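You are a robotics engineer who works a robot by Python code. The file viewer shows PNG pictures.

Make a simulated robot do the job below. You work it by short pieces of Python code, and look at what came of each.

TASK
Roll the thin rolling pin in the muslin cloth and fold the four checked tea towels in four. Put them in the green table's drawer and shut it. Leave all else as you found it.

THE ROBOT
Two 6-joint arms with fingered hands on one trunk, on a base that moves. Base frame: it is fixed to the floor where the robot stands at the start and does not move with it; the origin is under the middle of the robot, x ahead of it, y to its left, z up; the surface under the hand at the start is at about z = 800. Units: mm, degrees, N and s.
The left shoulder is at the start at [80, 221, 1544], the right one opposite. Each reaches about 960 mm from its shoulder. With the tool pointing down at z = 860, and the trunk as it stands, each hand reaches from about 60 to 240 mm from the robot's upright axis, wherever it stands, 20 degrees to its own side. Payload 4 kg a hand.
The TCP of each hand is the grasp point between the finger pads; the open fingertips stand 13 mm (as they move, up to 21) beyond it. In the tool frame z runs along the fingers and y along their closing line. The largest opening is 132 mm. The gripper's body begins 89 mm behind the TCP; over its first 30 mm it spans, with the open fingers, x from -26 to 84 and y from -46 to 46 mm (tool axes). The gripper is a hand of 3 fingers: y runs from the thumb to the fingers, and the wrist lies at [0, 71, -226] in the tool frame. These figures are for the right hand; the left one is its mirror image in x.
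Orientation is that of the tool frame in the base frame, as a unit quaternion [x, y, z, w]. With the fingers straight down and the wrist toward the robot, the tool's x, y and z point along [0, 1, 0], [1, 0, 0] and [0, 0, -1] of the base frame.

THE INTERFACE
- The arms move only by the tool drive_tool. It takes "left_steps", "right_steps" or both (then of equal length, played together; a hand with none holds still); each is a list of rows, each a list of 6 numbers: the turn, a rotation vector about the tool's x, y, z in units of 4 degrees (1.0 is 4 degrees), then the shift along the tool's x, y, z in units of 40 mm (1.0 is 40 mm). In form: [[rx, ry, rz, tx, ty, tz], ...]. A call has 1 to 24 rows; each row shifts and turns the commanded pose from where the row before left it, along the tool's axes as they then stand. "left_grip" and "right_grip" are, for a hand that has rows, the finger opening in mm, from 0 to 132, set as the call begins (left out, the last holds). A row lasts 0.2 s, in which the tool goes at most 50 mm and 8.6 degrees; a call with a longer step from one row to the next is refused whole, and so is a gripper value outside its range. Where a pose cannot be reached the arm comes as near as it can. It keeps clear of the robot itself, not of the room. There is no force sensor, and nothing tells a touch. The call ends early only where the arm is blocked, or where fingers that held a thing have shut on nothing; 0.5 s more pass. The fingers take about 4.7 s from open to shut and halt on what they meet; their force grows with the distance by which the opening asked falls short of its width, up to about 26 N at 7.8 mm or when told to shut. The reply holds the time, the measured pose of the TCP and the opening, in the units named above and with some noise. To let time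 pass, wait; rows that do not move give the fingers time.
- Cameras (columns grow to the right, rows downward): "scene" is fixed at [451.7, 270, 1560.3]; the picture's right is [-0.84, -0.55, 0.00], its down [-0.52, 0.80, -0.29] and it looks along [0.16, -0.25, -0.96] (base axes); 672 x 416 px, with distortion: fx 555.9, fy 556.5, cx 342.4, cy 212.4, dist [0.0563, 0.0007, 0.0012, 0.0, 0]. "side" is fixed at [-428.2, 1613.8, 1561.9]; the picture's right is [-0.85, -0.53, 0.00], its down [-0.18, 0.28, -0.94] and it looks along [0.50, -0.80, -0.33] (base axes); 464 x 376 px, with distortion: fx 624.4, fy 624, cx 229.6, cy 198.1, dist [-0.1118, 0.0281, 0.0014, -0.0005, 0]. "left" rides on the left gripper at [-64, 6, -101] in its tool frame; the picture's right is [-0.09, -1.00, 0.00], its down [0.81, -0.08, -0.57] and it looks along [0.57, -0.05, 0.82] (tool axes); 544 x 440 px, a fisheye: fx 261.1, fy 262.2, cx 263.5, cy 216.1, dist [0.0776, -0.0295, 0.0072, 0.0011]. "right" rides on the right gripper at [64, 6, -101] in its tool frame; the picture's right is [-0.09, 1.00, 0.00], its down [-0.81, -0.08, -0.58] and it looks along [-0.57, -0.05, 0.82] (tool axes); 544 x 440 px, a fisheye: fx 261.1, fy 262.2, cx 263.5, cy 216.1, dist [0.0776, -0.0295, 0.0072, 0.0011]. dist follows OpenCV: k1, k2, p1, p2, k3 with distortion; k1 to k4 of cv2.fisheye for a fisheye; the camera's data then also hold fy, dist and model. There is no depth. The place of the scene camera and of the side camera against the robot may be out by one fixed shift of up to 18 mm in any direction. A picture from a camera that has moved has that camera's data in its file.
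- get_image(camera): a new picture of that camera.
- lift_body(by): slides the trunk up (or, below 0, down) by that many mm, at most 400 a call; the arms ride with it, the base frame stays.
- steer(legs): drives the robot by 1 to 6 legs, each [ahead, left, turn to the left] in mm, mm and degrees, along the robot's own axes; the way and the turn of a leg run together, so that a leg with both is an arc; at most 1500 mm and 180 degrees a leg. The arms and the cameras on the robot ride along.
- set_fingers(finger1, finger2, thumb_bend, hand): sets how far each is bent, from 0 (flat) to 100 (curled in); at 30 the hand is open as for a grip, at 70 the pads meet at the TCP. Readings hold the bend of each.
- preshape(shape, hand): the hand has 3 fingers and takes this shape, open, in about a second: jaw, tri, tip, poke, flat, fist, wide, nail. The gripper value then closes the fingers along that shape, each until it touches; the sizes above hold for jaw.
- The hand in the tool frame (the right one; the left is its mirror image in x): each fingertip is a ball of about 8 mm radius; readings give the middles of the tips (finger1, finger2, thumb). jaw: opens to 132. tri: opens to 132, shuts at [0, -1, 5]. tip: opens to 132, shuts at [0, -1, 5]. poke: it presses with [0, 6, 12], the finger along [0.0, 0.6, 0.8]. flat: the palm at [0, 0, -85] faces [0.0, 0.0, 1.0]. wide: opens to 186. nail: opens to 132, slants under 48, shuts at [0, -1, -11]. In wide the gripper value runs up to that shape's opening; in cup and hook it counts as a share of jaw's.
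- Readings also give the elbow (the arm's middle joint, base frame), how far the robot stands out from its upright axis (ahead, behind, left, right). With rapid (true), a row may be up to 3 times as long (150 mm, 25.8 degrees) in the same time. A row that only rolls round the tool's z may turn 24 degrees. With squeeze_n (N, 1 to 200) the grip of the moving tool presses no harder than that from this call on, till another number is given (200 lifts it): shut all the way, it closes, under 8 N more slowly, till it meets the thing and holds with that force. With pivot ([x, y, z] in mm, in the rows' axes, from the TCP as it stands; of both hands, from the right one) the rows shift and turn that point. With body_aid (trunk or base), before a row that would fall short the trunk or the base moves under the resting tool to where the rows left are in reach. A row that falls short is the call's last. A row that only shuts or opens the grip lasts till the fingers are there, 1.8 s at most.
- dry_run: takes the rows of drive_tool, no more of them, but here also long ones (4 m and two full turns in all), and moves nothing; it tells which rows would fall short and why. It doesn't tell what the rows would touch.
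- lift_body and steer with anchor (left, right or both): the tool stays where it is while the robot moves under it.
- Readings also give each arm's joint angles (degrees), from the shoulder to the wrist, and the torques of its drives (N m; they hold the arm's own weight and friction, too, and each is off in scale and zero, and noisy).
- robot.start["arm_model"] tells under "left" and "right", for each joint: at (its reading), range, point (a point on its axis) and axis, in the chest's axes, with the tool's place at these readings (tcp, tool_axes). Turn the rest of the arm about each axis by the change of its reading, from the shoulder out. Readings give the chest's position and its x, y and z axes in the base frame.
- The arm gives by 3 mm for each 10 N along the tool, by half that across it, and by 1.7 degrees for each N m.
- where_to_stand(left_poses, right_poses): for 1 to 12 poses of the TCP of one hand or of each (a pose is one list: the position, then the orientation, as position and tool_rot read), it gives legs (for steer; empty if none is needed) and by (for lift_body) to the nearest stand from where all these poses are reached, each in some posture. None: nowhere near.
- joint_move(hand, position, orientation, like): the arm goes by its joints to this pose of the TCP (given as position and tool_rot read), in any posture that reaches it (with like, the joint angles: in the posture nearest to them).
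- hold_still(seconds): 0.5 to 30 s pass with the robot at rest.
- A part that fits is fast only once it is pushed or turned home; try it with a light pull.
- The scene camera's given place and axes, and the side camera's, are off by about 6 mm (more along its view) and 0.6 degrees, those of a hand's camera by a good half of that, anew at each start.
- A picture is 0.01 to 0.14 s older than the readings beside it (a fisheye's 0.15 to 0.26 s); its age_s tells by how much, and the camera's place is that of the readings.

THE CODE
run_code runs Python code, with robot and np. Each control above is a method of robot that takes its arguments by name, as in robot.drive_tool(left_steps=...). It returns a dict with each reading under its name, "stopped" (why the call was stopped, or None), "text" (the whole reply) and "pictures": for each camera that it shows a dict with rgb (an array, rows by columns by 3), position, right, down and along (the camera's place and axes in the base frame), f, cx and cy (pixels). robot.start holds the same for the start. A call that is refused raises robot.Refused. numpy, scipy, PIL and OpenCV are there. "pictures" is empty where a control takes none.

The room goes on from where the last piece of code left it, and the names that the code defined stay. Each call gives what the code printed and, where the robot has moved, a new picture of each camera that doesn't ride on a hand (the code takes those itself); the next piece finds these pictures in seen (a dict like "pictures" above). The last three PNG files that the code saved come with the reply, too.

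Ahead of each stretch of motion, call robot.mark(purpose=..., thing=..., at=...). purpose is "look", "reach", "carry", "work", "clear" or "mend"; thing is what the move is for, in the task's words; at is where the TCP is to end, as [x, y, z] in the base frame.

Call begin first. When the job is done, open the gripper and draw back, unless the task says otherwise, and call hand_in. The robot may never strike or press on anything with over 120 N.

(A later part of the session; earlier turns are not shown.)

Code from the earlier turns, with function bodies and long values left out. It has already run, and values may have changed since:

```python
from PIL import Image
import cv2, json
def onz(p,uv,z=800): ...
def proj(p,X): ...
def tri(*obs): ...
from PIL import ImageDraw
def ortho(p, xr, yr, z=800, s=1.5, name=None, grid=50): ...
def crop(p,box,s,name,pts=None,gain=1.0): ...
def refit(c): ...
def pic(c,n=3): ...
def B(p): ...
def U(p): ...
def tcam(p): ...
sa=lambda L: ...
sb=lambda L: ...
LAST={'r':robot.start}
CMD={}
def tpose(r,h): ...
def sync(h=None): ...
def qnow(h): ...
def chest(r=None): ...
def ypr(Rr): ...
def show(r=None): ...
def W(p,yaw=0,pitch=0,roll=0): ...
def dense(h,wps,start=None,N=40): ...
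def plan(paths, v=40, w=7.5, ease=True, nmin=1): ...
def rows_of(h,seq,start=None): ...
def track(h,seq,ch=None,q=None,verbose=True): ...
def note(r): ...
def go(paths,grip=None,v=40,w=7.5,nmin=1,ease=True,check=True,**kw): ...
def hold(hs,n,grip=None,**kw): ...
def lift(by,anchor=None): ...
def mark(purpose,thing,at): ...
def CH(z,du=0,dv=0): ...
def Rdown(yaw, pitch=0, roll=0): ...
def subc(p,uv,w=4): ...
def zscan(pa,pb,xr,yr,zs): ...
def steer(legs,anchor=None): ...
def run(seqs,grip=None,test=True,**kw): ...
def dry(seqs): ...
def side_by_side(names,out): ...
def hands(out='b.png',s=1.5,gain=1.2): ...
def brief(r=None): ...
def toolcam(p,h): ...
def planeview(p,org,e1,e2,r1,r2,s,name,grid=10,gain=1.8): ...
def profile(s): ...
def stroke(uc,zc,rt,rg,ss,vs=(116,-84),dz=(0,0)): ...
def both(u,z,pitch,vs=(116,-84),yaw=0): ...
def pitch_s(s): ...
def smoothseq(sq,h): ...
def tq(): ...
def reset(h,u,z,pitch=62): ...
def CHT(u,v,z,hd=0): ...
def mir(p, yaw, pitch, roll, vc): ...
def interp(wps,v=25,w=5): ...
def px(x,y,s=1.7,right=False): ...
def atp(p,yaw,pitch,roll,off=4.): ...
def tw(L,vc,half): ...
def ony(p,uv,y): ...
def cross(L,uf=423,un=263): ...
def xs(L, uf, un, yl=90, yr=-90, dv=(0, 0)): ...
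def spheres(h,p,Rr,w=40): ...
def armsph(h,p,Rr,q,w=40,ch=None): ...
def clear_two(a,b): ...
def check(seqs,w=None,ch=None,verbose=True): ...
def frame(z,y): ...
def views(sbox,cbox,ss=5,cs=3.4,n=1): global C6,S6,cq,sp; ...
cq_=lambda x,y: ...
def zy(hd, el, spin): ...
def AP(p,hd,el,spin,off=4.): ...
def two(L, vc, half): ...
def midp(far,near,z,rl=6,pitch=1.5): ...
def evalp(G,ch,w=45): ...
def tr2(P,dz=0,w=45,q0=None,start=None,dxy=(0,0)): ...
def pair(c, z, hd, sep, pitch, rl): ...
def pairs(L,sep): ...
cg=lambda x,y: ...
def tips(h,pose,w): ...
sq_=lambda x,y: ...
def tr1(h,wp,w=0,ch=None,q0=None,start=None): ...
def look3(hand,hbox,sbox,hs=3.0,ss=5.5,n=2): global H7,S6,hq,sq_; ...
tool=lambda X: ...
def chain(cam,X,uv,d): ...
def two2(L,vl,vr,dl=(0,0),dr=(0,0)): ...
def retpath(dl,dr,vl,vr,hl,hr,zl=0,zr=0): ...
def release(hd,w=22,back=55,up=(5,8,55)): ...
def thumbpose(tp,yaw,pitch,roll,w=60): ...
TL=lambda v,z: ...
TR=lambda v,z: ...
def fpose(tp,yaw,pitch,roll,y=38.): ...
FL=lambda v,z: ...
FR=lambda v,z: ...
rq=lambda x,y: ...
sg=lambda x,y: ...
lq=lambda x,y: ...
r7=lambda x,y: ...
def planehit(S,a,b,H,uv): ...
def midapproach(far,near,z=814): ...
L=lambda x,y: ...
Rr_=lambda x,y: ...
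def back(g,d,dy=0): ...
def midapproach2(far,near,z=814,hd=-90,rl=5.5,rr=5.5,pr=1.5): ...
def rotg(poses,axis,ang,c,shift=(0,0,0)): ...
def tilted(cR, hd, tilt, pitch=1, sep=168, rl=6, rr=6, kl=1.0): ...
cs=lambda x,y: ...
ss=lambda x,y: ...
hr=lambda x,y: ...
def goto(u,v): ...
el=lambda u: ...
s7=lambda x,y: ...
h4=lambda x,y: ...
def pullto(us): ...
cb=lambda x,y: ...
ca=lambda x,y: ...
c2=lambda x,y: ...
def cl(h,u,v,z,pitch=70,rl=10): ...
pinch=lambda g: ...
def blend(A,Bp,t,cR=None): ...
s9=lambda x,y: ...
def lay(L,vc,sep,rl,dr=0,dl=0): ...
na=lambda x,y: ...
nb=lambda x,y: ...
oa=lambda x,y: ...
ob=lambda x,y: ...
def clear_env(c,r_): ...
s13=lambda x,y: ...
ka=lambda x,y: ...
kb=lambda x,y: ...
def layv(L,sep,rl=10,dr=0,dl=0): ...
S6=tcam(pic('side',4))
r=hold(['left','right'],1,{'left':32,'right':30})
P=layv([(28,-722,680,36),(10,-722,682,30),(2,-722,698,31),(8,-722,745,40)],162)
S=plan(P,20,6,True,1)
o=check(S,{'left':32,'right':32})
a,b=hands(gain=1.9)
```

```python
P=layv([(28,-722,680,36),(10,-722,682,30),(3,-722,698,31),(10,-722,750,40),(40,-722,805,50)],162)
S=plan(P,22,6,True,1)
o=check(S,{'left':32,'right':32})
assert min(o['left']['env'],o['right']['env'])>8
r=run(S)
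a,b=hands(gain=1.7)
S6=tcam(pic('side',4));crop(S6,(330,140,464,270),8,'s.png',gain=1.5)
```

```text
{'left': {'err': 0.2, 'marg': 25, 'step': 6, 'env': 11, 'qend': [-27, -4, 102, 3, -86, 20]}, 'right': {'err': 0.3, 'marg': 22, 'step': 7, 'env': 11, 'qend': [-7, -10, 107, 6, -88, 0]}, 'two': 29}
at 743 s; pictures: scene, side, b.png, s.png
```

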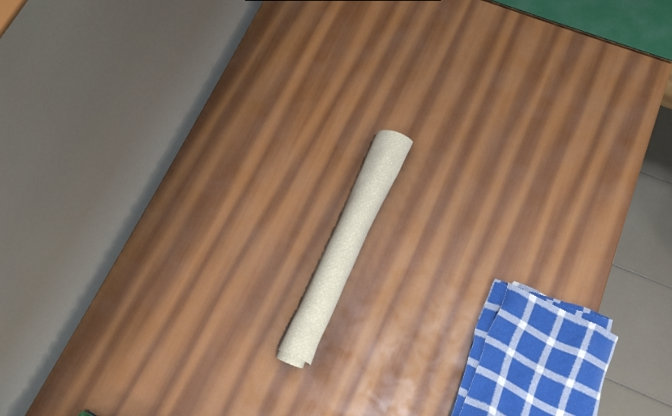

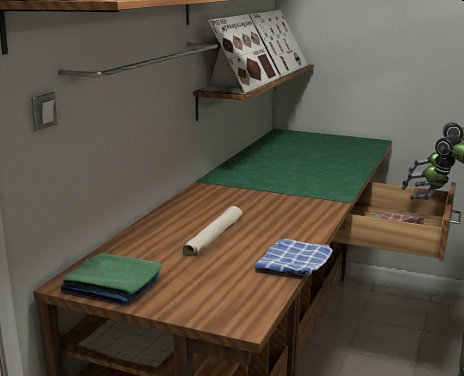

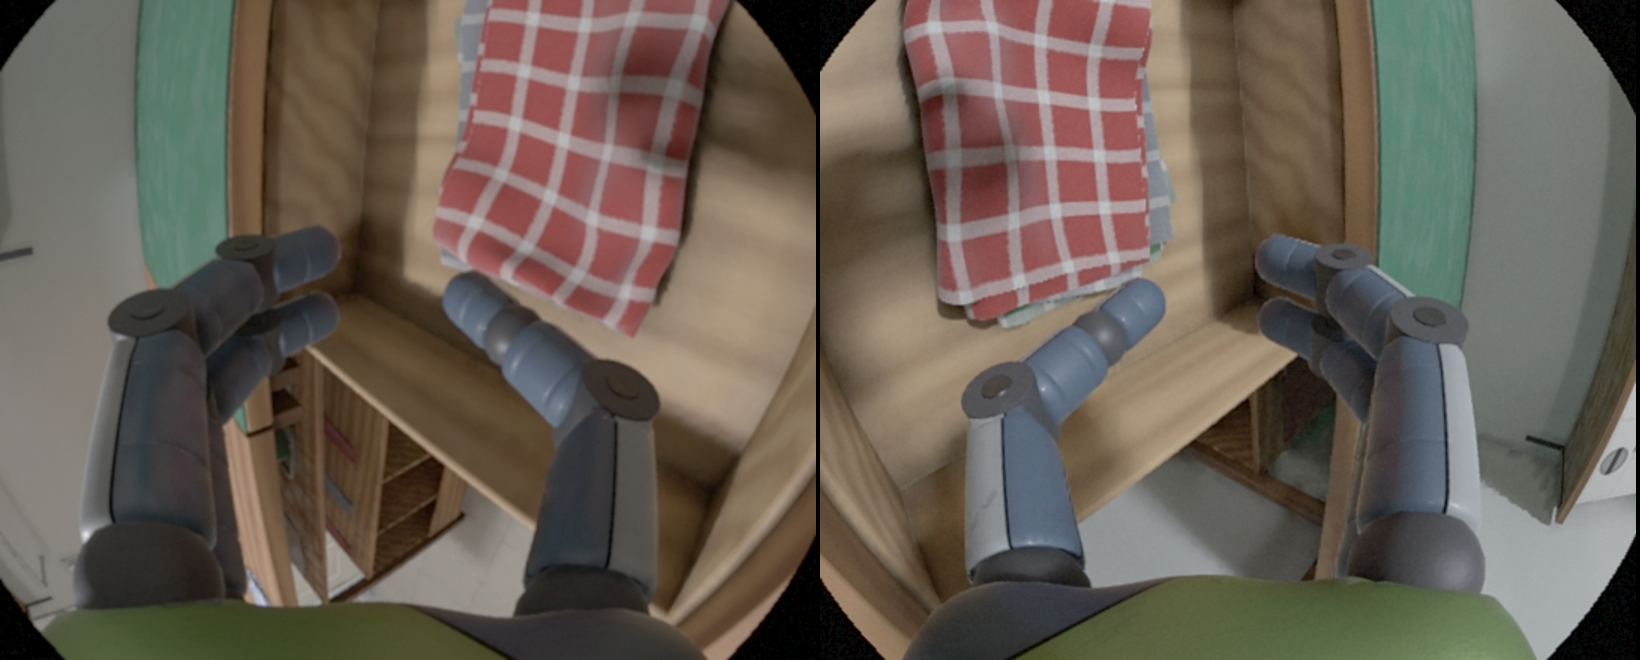

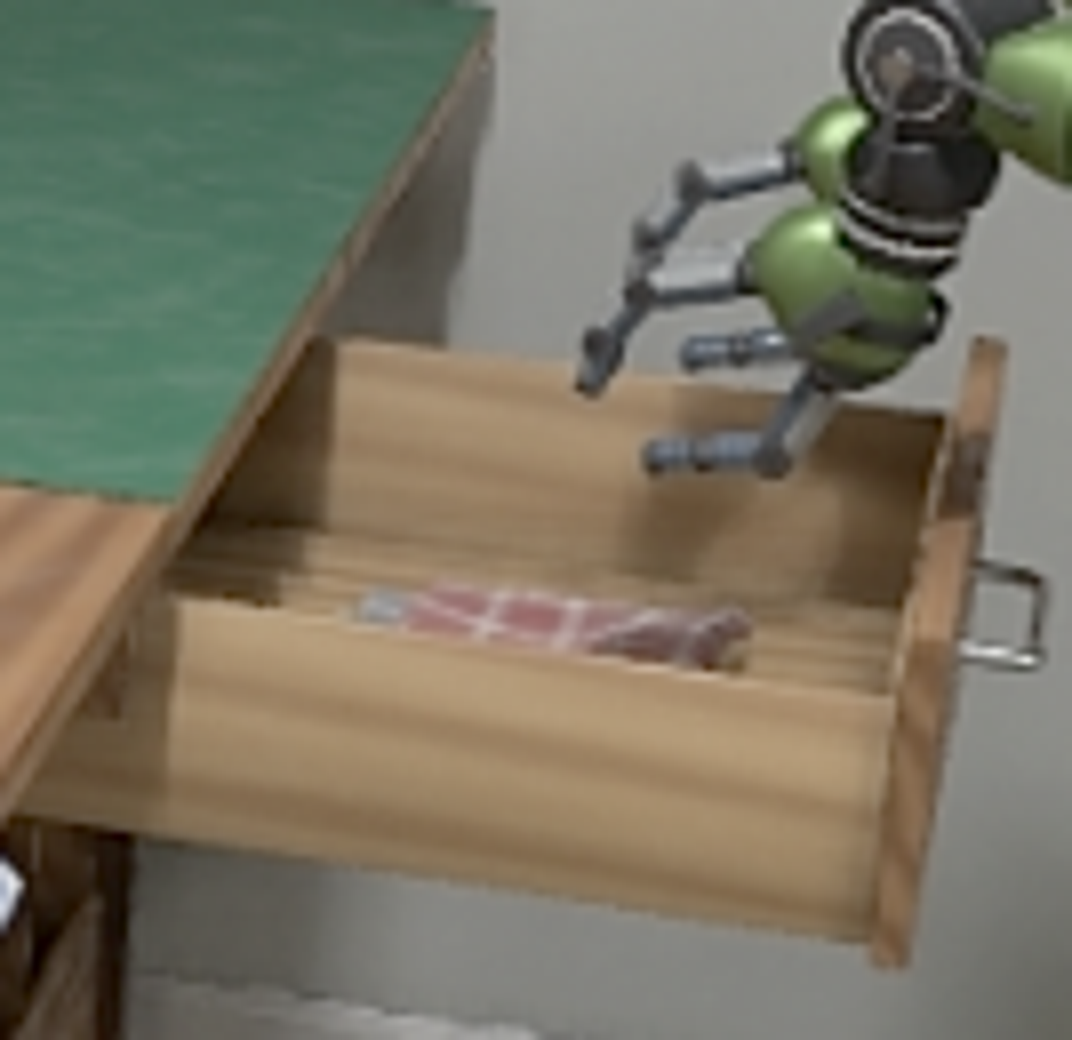

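```python
a=tcam(pic('left',3));b=tcam(pic('right',3))
def g(c,k=1.6):
    d=dict(c);d['rgb']=np.clip(c['rgb']*k,0,255).astype(np.uint8);return d
ortho(g(a),(-60,230),(-880,-560),660,2.8,'l.png');ortho(g(b),(-60,230),(-880,-560),660,2.8,'r.png');side_by_side(['l.png','r.png'],'b.png')
# stereo height map in overlap
def hmap(a,b,ur,vr,zs,win=9,s=1.0):
    best=None;sc=[]
    for z in zs:
        A=ortho(a,ur,vr,z,s).astype(np.float32).mean(2);Bq=ortho(b,ur,vr,z,s).astype(np.float32).mean(2)
        f=lambda x:cv2.GaussianBlur(x,(0,0),win)
        A-=f(A);Bq-=f(Bq);sc.append(f(A*Bq)/np.sqrt(f(A*A)*f(Bq*Bq)+1e-3))
    sc=np.array(sc);return np.array(zs)[sc.argmax(0)],sc.max(0)
H,Sc=hmap(a,b,(-20,180),(-780,-660),list(range(630,690,1)))
print(H[::20,::15]);print(Sc[::20,::15].round(1))
```

```text
[[675 673 642 675 635 636 635 635]
 [652 651 647 640 639 640 639 639]
 [648 648 646 639 639 640 641 641]
 [641 640 638 636 637 638 639 640]
 [636 636 635 634 635 637 637 638]
 [634 635 634 634 635 637 637 636]
 [637 637 637 637 638 640 641 642]
 [645 645 647 648 648 653 651 640]
 [647 649 657 658 659 662 662 659]
 [650 651 659 659 659 666 664 636]]
[[0.9 0.9 0.8 0.8 0.9 0.9 0.9 0.9]
 [0.9 0.9 0.9 0.9 0.9 0.9 0.9 0.9]
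 [1.  0.9 0.9 1.  1.  1.  1.  1. ]
 [1.  1.  0.9 1.  1.  1.  1.  1. ]
 [1.  1.  1.  1.  1.  1.  1.  1. ]
 [0.9 0.9 0.9 0.9 0.9 0.9 0.9 0.9]
 [0.9 0.8 0.8 0.9 0.8 0.8 0.8 0.8]
 [0.8 0.8 0.7 0.7 0.6 0.6 0.7 0.8]
 [0.8 0.6 0.6 0.7 0.7 0.7 0.8 0.9]
 [0.6 0.5 0.6 0.6 0.6 0.5 0.5 0.7]]
at 743 s; pictures: b.png
```

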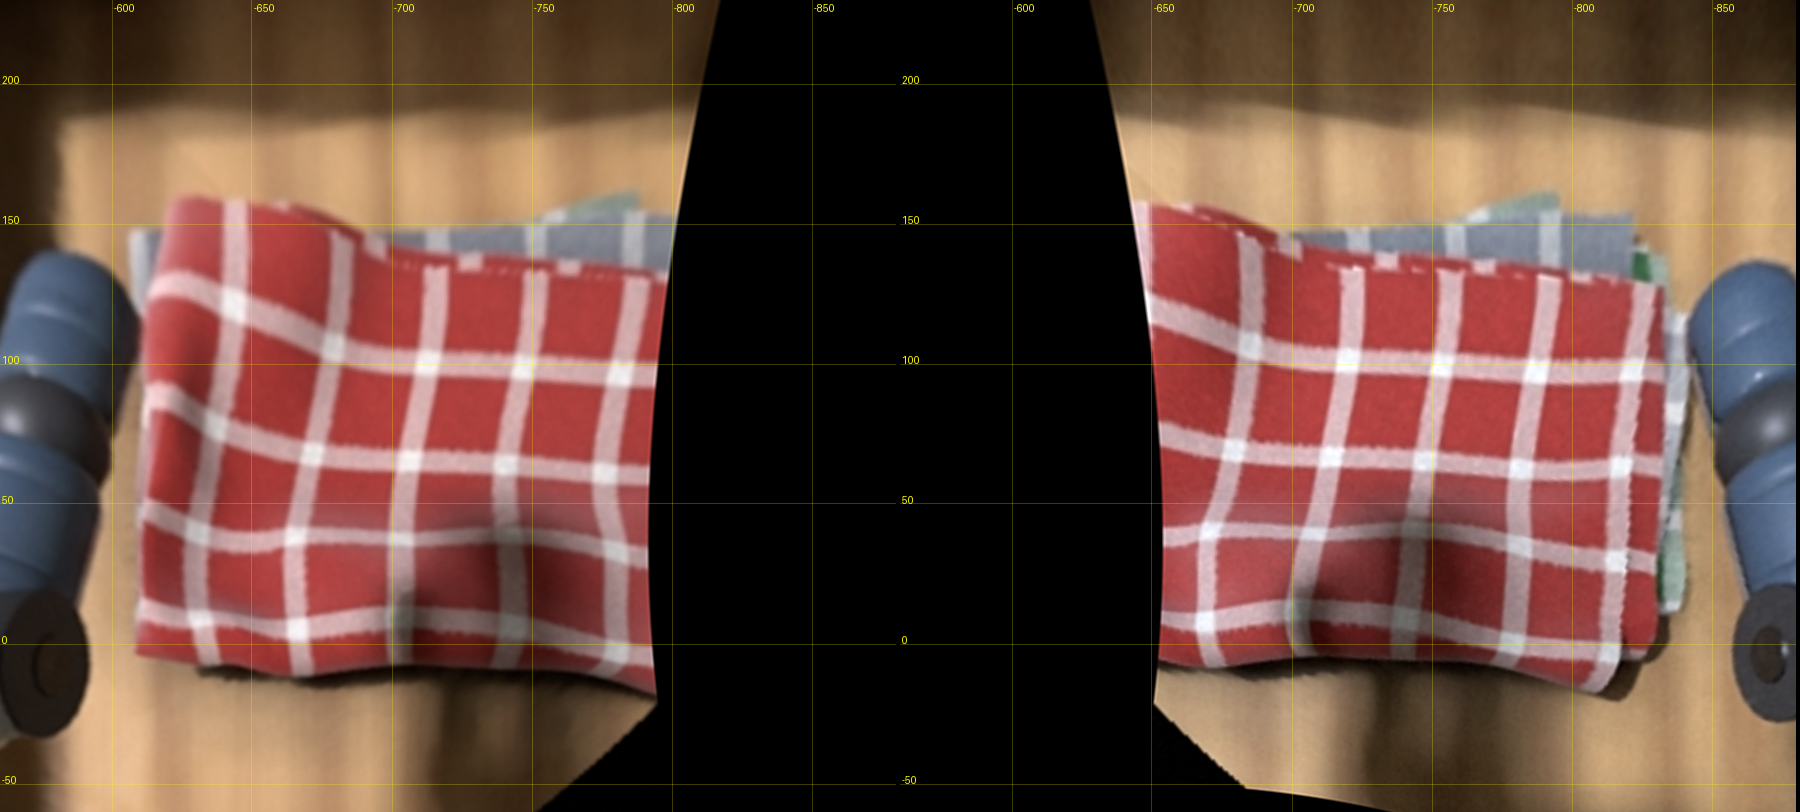

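```python
C6=tcam(pic('scene',3));S6=tcam(pic('side',4))
ortho(C6,(150,400),(-80,240),810,3,'l.png')
crop(S6,(240,220,350,300),9,'r.png',gain=1.4);side_by_side(['l.png','r.png'],'b.png')
```

```text
at 743 s; pictures: b.png
```

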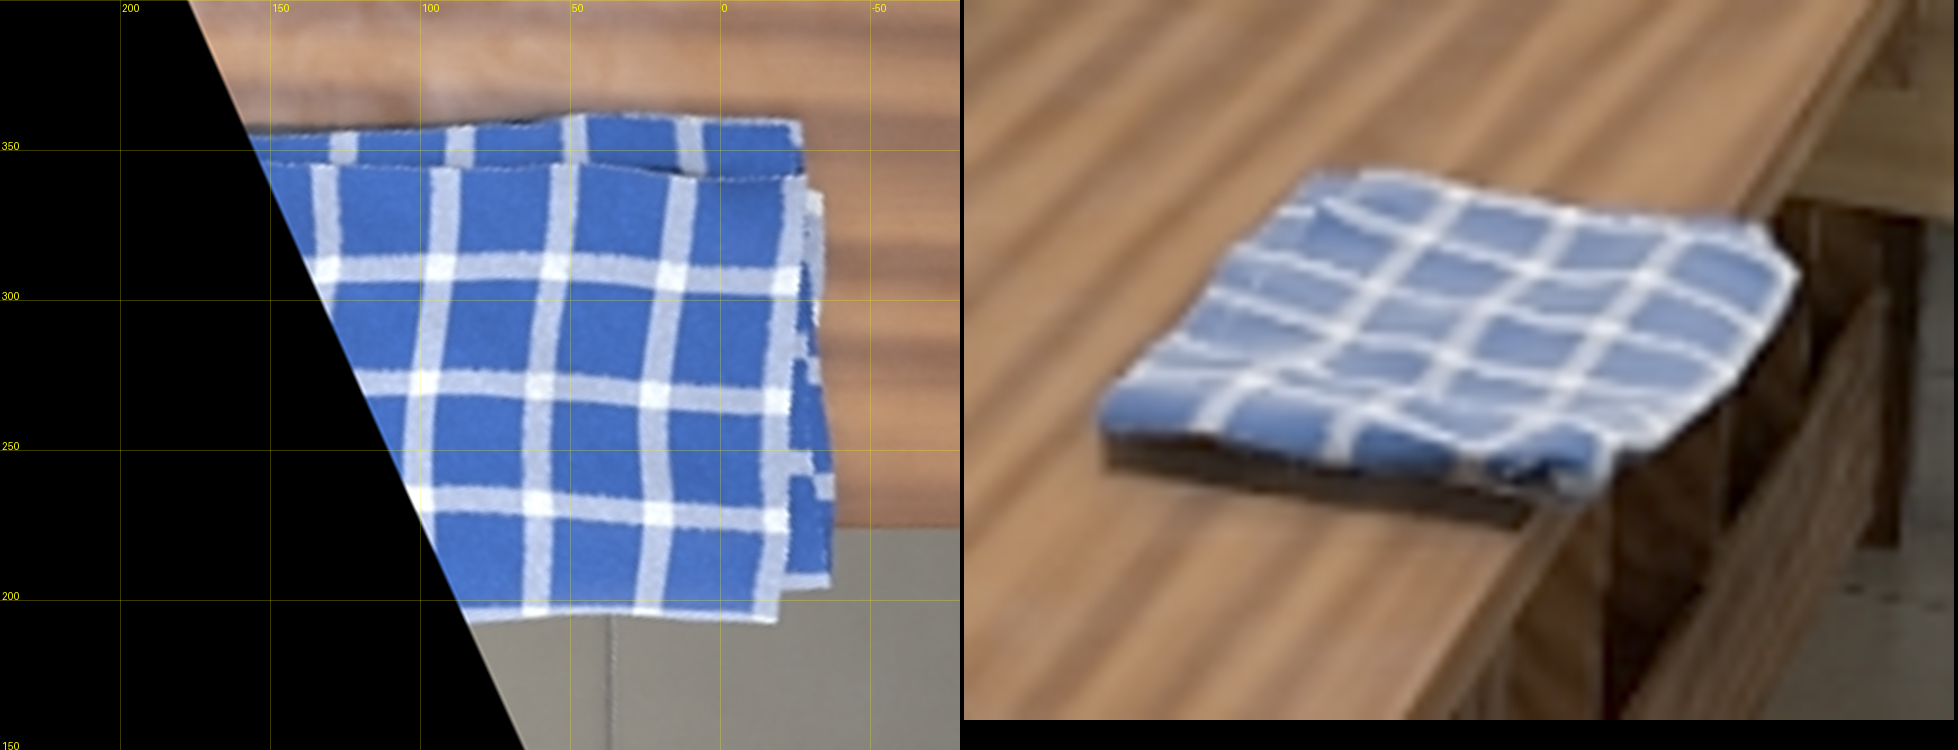

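```python
mark('reach','blue tea towel',(150,90,825))
P=pairs([(85,-722,828,0,60,10),(140,-720,828,0,70,10)],162)
S=plan(P,35,7,True,1)
o=check(S,{'left':52,'right':52})
assert min(o['left']['env'],o['right']['env'])>8
r=run(S,{'left':52,'right':52})
c0=chest()[0];print(c0)
r=goto(-480,c0[1]+810)
print(chest()[0],{h:CMD[h][0].round(0) for h in CMD})
a,b=hands(gain=1.5)
```

```text
{'left': {'err': 0.2, 'marg': 31, 'step': 7, 'env': 75, 'qend': [-24, 1, 91, -5, -62, 17]}, 'right': {'err': 0.2, 'marg': 30, 'step': 7, 'env': 75, 'qend': [-6, -3, 96, 5, -63, -3]}, 'two': 29}
[-479.9 -660.5 1370.7]
[-480.8  142.8 1370.7] {'left': array([135., 164., 829.]), 'right': array([136.,  -0., 830.])}
at 749 s; pictures: scene, side, b.png
```

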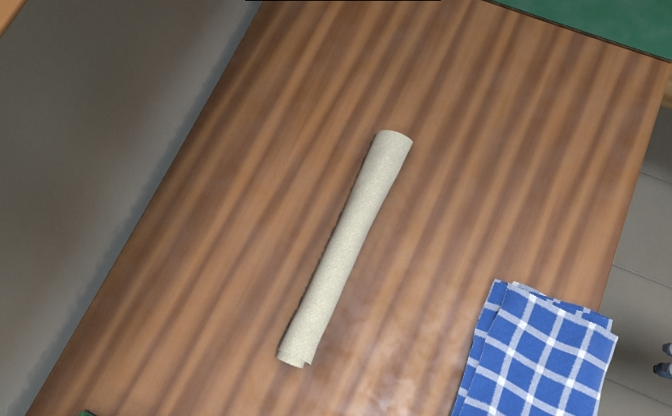

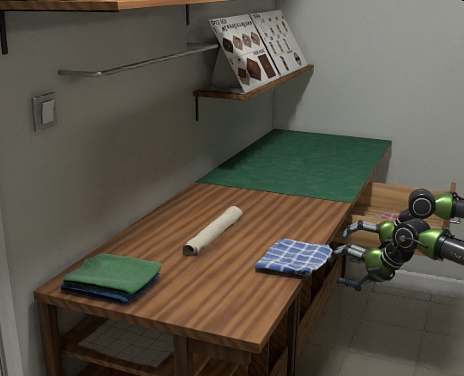

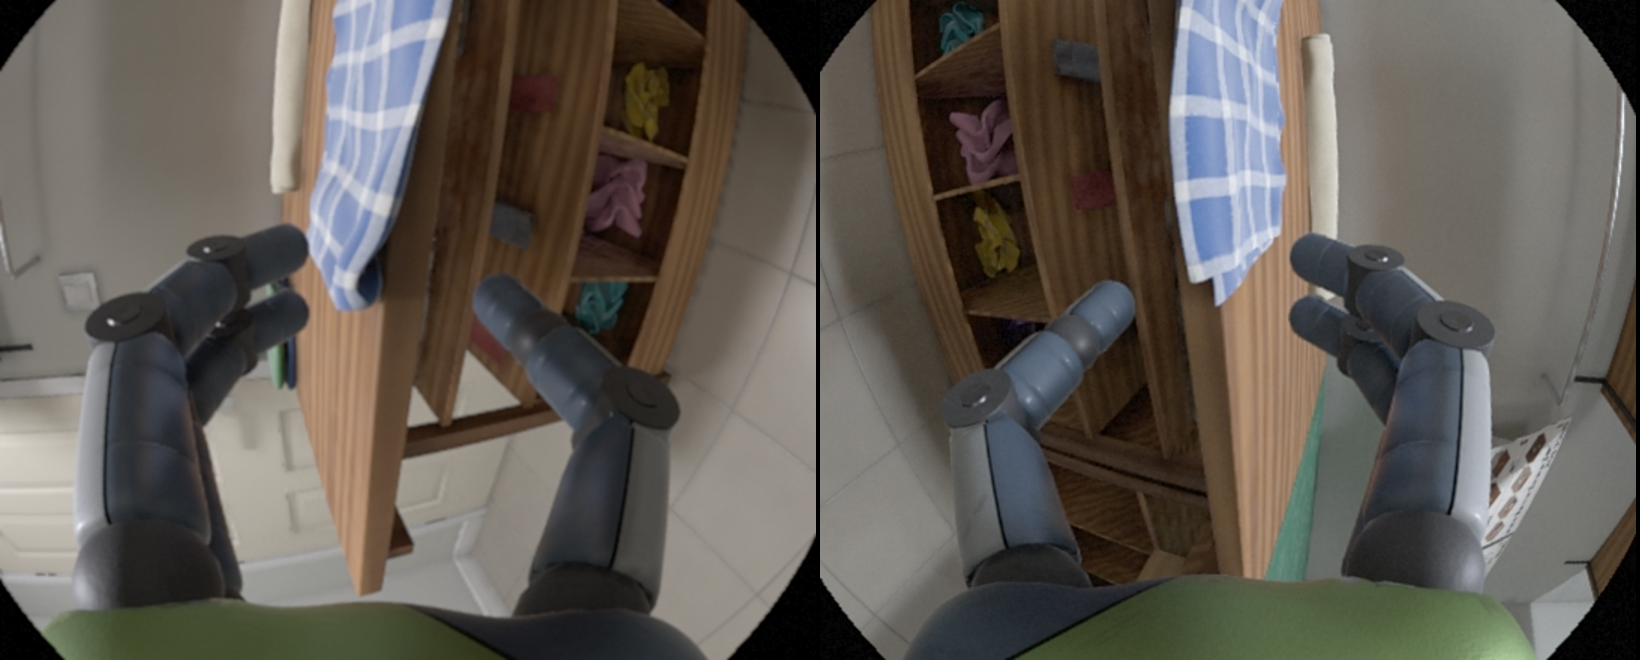

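```python
a=tcam(pic('left',4));b=tcam(pic('right',4));S6=tcam(pic('side',4));C6=tcam(pic('scene',3))
crop(a,(190,0,320,220),5,'l.png',gain=1.6);crop(b,(210,0,340,220),5,'r.png',gain=1.6);side_by_side(['l.png','r.png'],'b.png')
crop(S6,(250,230,345,290),14,'s.png',gain=1.4)
```

```text
at 749 s; pictures: b.png, s.png
```

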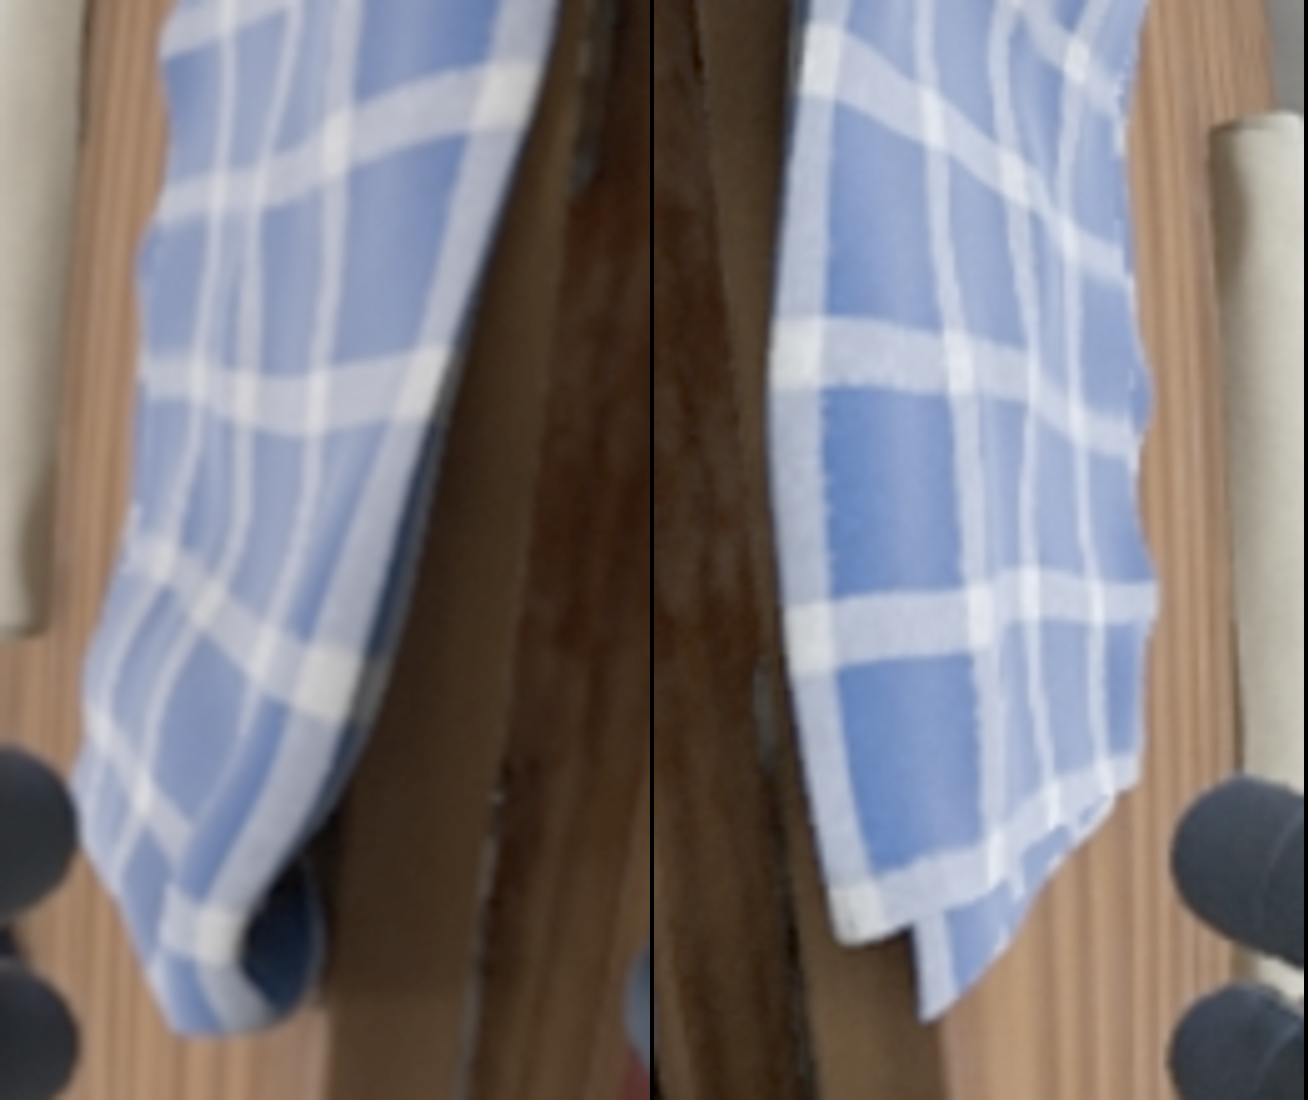

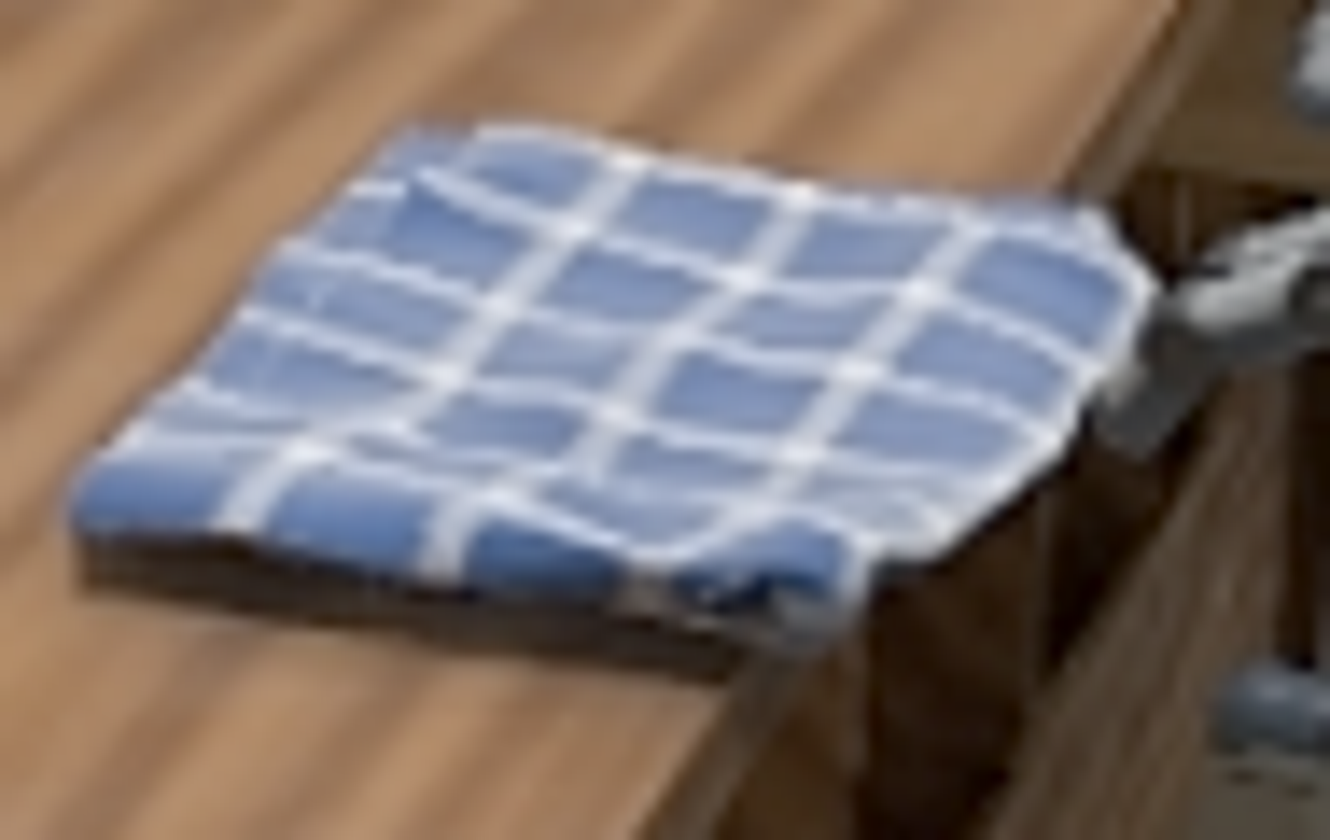

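```python
fa=lambda x,y:(190+x/5-.5,y/5-.5);fb=lambda x,y:(210+(x-654)/5-.5,y/5-.5);fs=lambda x,y:(250+x/14-.5,230+y/14-.5)
for z in (798,803,808):
    print(z,'lower L',onz(a,[fa(450,400),fa(412,600),fa(378,705),fa(335,810),fa(326,940),fa(290,1020)],z).round(0)[:,:2].tolist())
    print(z,'lower R',onz(b,[fb(915,925),fb(925,1020)],z).round(0)[:,:2].tolist(),'upper',onz(b,[fb(840,940),fb(785,635),fb(770,355),fb(803,65)],z).round(0)[:,:2].tolist())
# table edge check
print('edge',onz(a,[fa(330,1090)],802).round(0),onz(b,[fb(945,1090)],802).round(0))
Cp=lambda u,v:tuple(proj(C6,np.array([[u,v,810.]]))[0])
print('upper corner R',tri((b,fb(840,942)),(C6,Cp(192.5,-18.5))))
print('lower corner R',tri((b,fb(925,1020)),(C6,Cp(204,-36.5))))
print('upper stripes',tri((b,fb(787,635)),(C6,Cp(195,24))),tri((b,fb(770,355)),(C6,Cp(194.5,61))))
print('stripe 3 LR',tri((b,fb(820,60)),(a,fa(505,95))))
print('L stripes',tri((a,fa(420,380)),(S6,fs(935,535))),tri((a,fa(330,685)),(S6,fs(935,535))),tri((a,fa(215,935)),(S6,fs(855,550))))
print('loop',tri((a,fa(230,1035)),(S6,fs(850,600))))
for z in (805,815,825): print(z,onz(a,[fa(520,95),fa(445,380),fa(355,690),fa(245,935)],z).round(0)[:,:2].tolist())
```

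```text
798 lower L [[200.0, 104.0], [206.0, 131.0], [215.0, 148.0], [229.0, 168.0], [228.0, 190.0], [243.0, 211.0]]
798 lower R [[211.0, -18.0], [211.0, -34.0]] upper [[184.0, -11.0], [179.0, 31.0], [183.0, 65.0], [201.0, 106.0]]
803 lower L [[189.0, 105.0], [195.0, 130.0], [203.0, 146.0], [216.0, 164.0], [215.0, 185.0], [229.0, 205.0]]
803 lower R [[199.0, -13.0], [199.0, -28.0]] upper [[175.0, -7.0], [169.0, 32.0], [173.0, 63.0], [190.0, 102.0]]
808 lower L [[178.0, 106.0], [183.0, 129.0], [191.0, 144.0], [203.0, 161.0], [202.0, 180.0], [215.0, 198.0]]
808 lower R [[187.0, -9.0], [188.0, -23.0]] upper [[165.0, -4.0], [160.0, 33.0], [163.0, 62.0], [179.0, 98.0]]
edge [[210. 209. 802.]] [[207. -44. 802.]]
upper corner R (array([188.6, -17.3, 797. ]), [4.6, 4.6])
lower corner R (array([202.7, -34.3, 802.7]), [4.3, 4.3])
upper stripes (array([188.8,  25.3, 794.1]), [4.5, 4.5]) (array([188.3,  62.1, 795.9]), [3.4, 3.4])
stripe 3 LR (array([137. ,  82.9, 826.3]), [1.9, 1.9])
L stripes (array([206.4, 102.3, 795.8]), [4.2, 4.2]) (array([196.3, 142.6, 812. ]), [0.7, 0.7]) (array([203.2, 179.4, 823.9]), [0.5, 0.5])
loop (array([200.3, 194.1, 821.2]), [1.1, 1.1])
805 [[174.0, 70.0], [187.0, 102.0], [207.0, 145.0], [252.0, 197.0]]
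815 [[153.0, 77.0], [164.0, 105.0], [181.0, 141.0], [219.0, 185.0]]
825 [[132.0, 84.0], [141.0, 107.0], [155.0, 137.0], [187.0, 173.0]]
at 749 s; pictures: none, as the robot has not moved
```

```python
r=LAST['r'];p,Rr=tpose(r,'right');ft=np.array(r['right_fingertips'])@Rr.T+p;print(ft.round(1))
uv=proj(C6,ft);print(uv.round(1))
im=crop(C6,(572,290,672,400),9,None,gain=1.4);im=Image.fromarray(np.array(im));D=ImageDraw.Draw(im)
for x,y in uv[:2]:
    X=(x+.5-572)*9;Y=(y+.5-290)*9;D.ellipse([X-55,Y-55,X+55,Y+55],outline=(255,255,0))
for u in (215,222):
    e=proj(C6,np.array([[u,-80,802.],[u,-40,802.]]));D.line([tuple((e[i]+.5-[572,290])*9) for i in (0,1)],fill=(255,0,0))
im.save('l.png')
im=crop(C6,(572,230,672,340),9,None,gain=1.4);im=Image.fromarray(np.array(im));D=ImageDraw.Draw(im)
for u in (215,222):
    e=proj(C6,np.array([[u,-140,802.],[u,-40,802.]]));D.line([tuple((e[i]+.5-[572,230])*9) for i in (0,1)],fill=(255,0,0))
im.save('r.png');side_by_side(['l.png','r.png'],'b.png')
for cam,nm in((a,'l.png'),(b,'r.png')):
    im=Image.fromarray(np.array(crop(cam,(180,0,380,420),2.4,None,gain=1.7)));D=ImageDraw.Draw(im)
    for (u,z,c) in((222,802,(255,0,0)),(222,797,(0,255,0)),(222,772,(255,255,0))):
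        vs=np.arange(20,540,10.) if cam is a else np.arange(-440,160,10.)
        e=proj(cam,np.c_[np.full(len(vs),u),vs,np.full(len(vs),z)]);D.line([tuple((x+.5-[180,0])*2.4) for x in e],fill=c)
    im.save(nm)
side_by_side(['l.png','r.png'],'c.png')
```

```text
[[150.4  13.1 860.5]
 [154.4 -10.8 859.4]
 [127.4   0.8 795.7]]
[[668.1 373.8]
 [668.9 353. ]
 [660.  373.2]]
at 749 s; pictures: b.png, c.png
```

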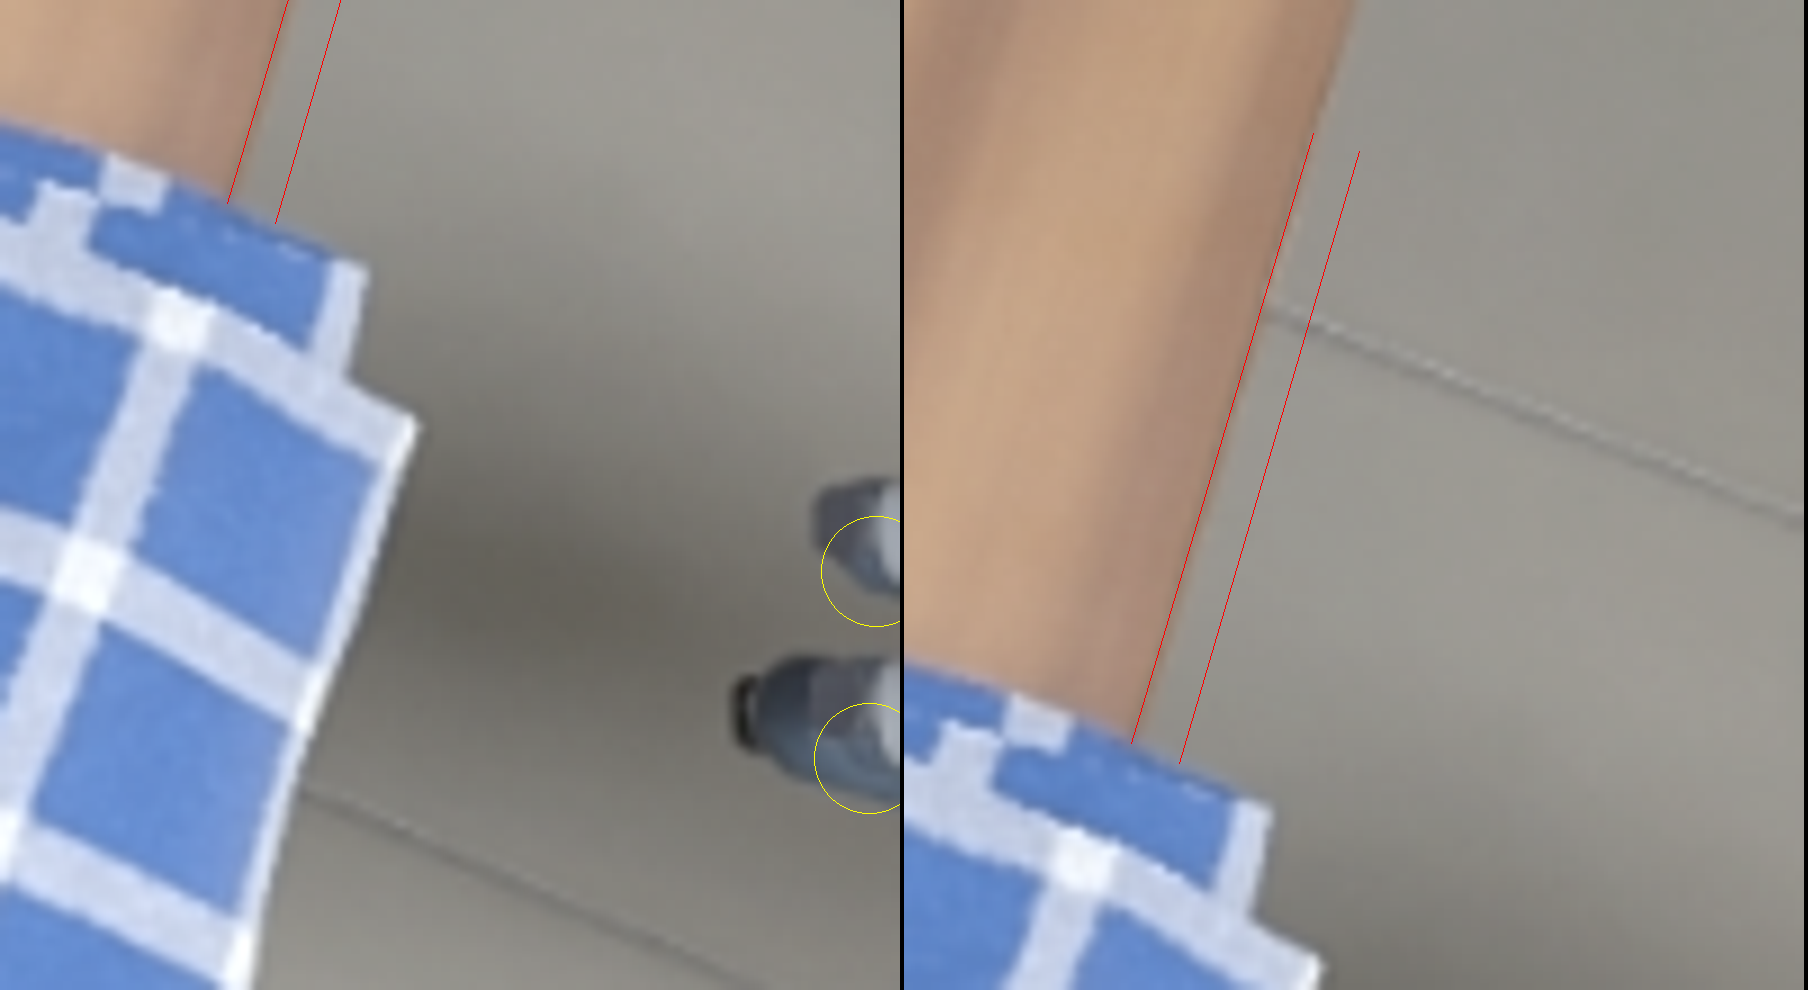

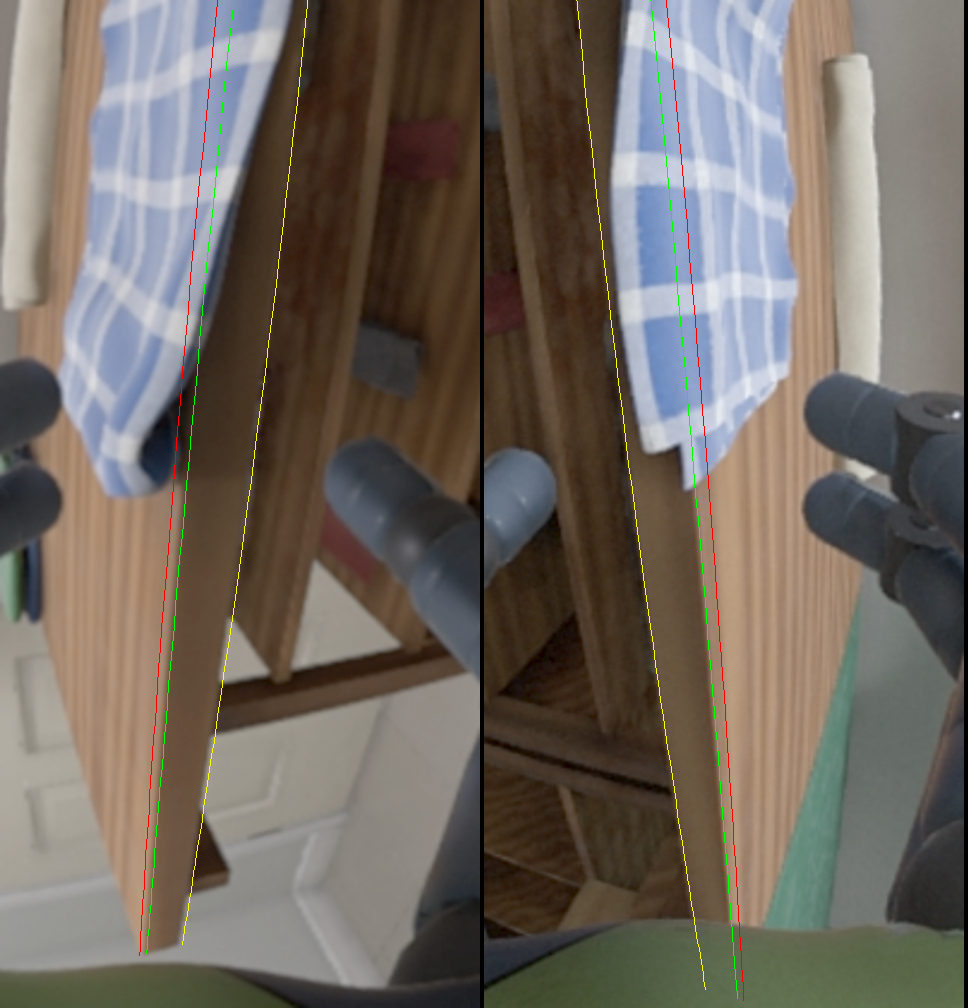

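```python
mark('reach','blue tea towel',(212,90,821))
P={'left':[cl('left',165,100,814,70),cl('left',195,90,813,70),cl('left',214,90,816,70)],
   'right':[cl('right',146,-62,820,70),cl('right',150,-72,818,70),cl('right',152,-72,818,70)]}
S=plan(P,22,6,True,1)
o=check(S,{'left':52,'right':52})
print(tips('left',P['left'][-1],52))
r=run(S)
a,b=hands(gain=1.5)
print(tpose(r,'left')[0], r['left_fingertips'])
```

```text
{'left': {'err': 0.3, 'marg': 53, 'step': 5, 'env': 12, 'qend': [-28, 18, 67, -8, -56, 23]}, 'right': {'err': 0.2, 'marg': 51, 'step': 4, 'env': 65, 'qend': [5, -2, 92, 12, -62, -16]}, 'two': 30}
[[229. 102. 847.]
 [225.  78. 848.]
 [202.  90. 784.]
 [176.  94. 780.]
 [148.  99. 777.]]
[209.9  89.7 817. ] [[-12.2, 33.6, 4.9], [11.5, 34.6, 5.0], [0.2, -34.8, 4.4]]
at 751 s; pictures: scene, side, b.png
```

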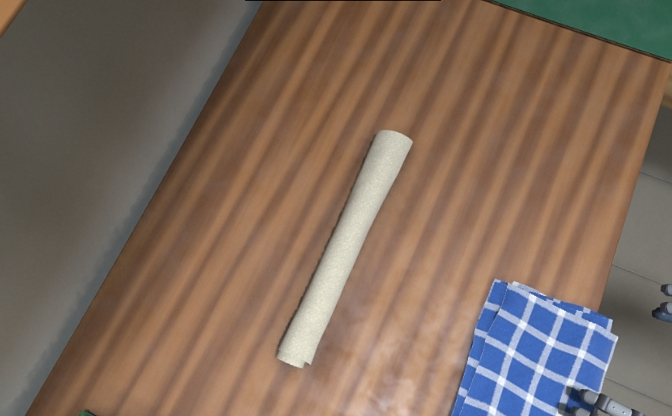

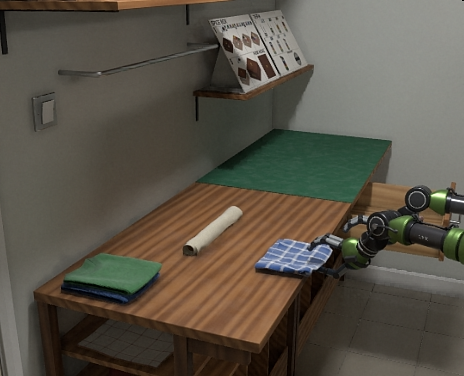

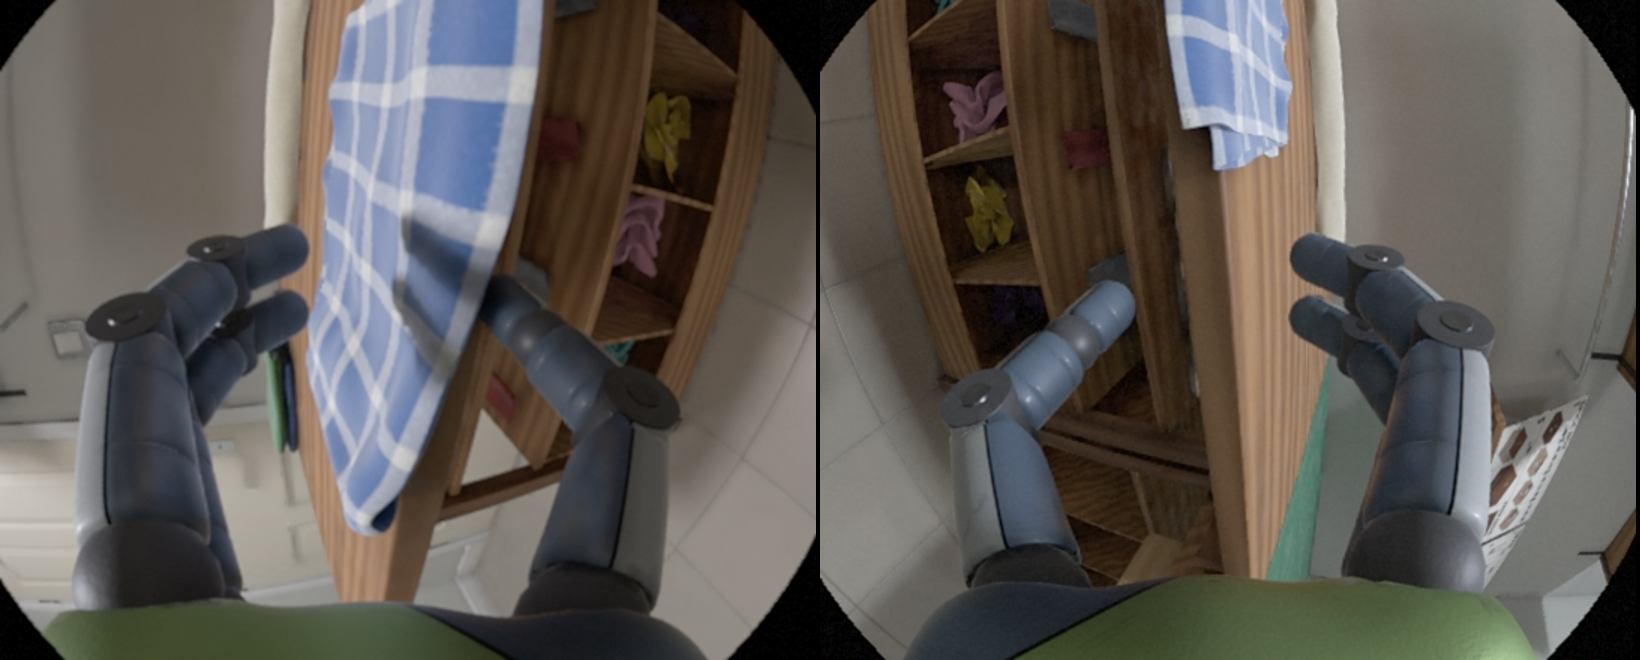

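```python
r=run({'left':[cl('left',215.5,90,819,70)]},{'left':20})
r=hold(['left'],1,{'left':0})
print(tpose(r,'left')[0],r['left_width'],r['left_fingertips'])
a,b=hands(gain=1.5)
```

```text
[211.7  89.6 820.3] 0.0 [[-12.2, 4.5, 6.7], [11.5, 4.6, 4.6], [-0.1, -10.5, 5.6]]
at 754 s; pictures: scene, side, b.png
```

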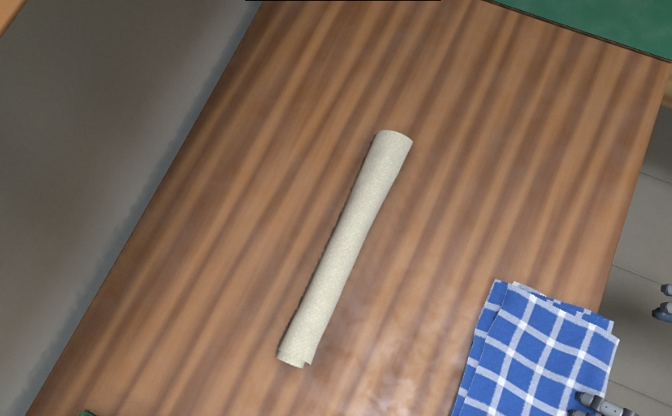

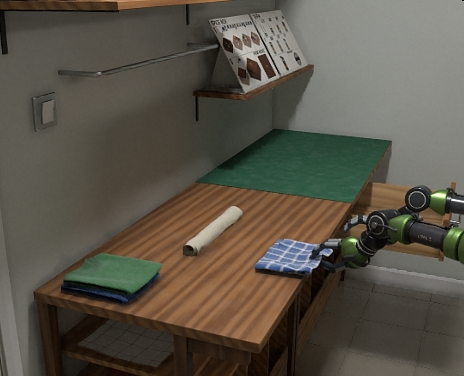

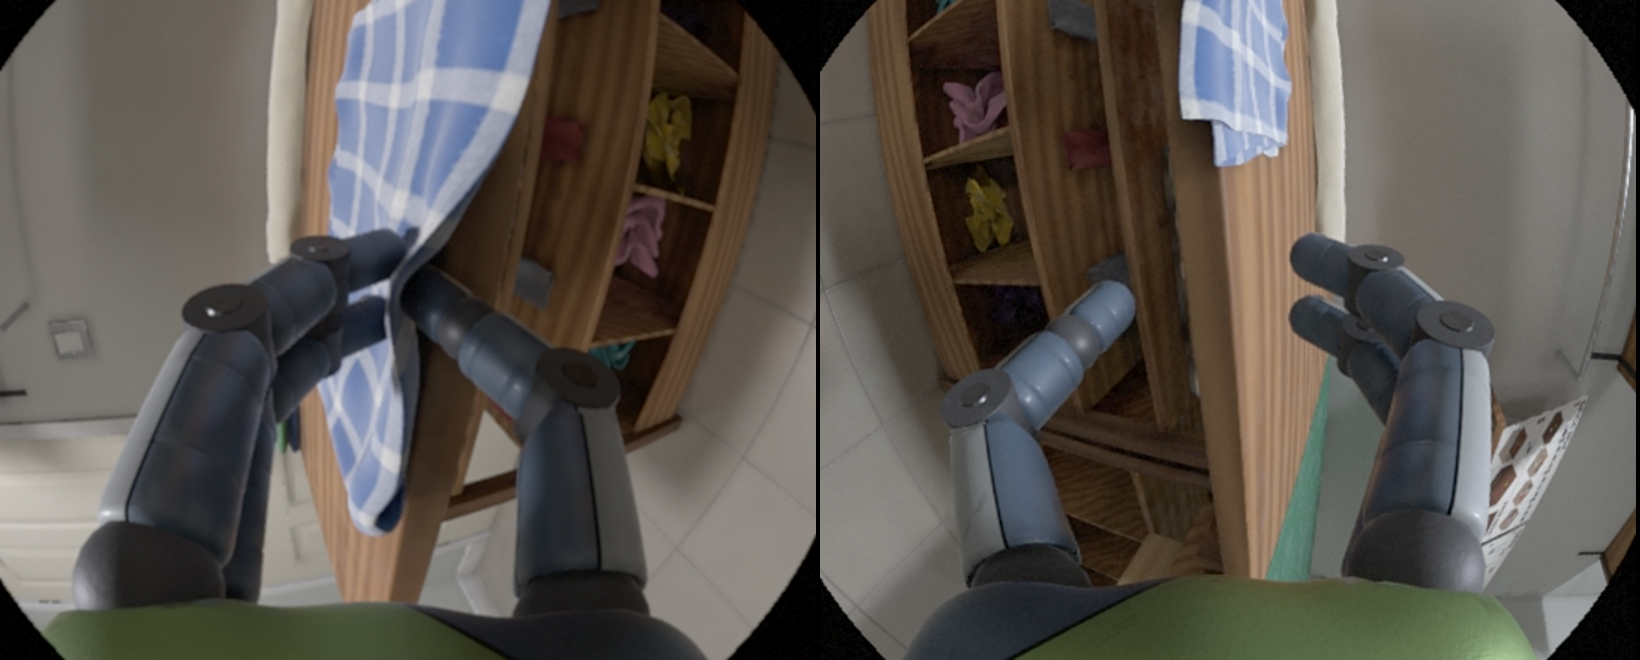

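```python
a=tcam(pic('left',4))
crop(a,(220,100,360,370),4.5,'b.png',gain=2.4)
```

```text
at 754 s; pictures: b.png
```

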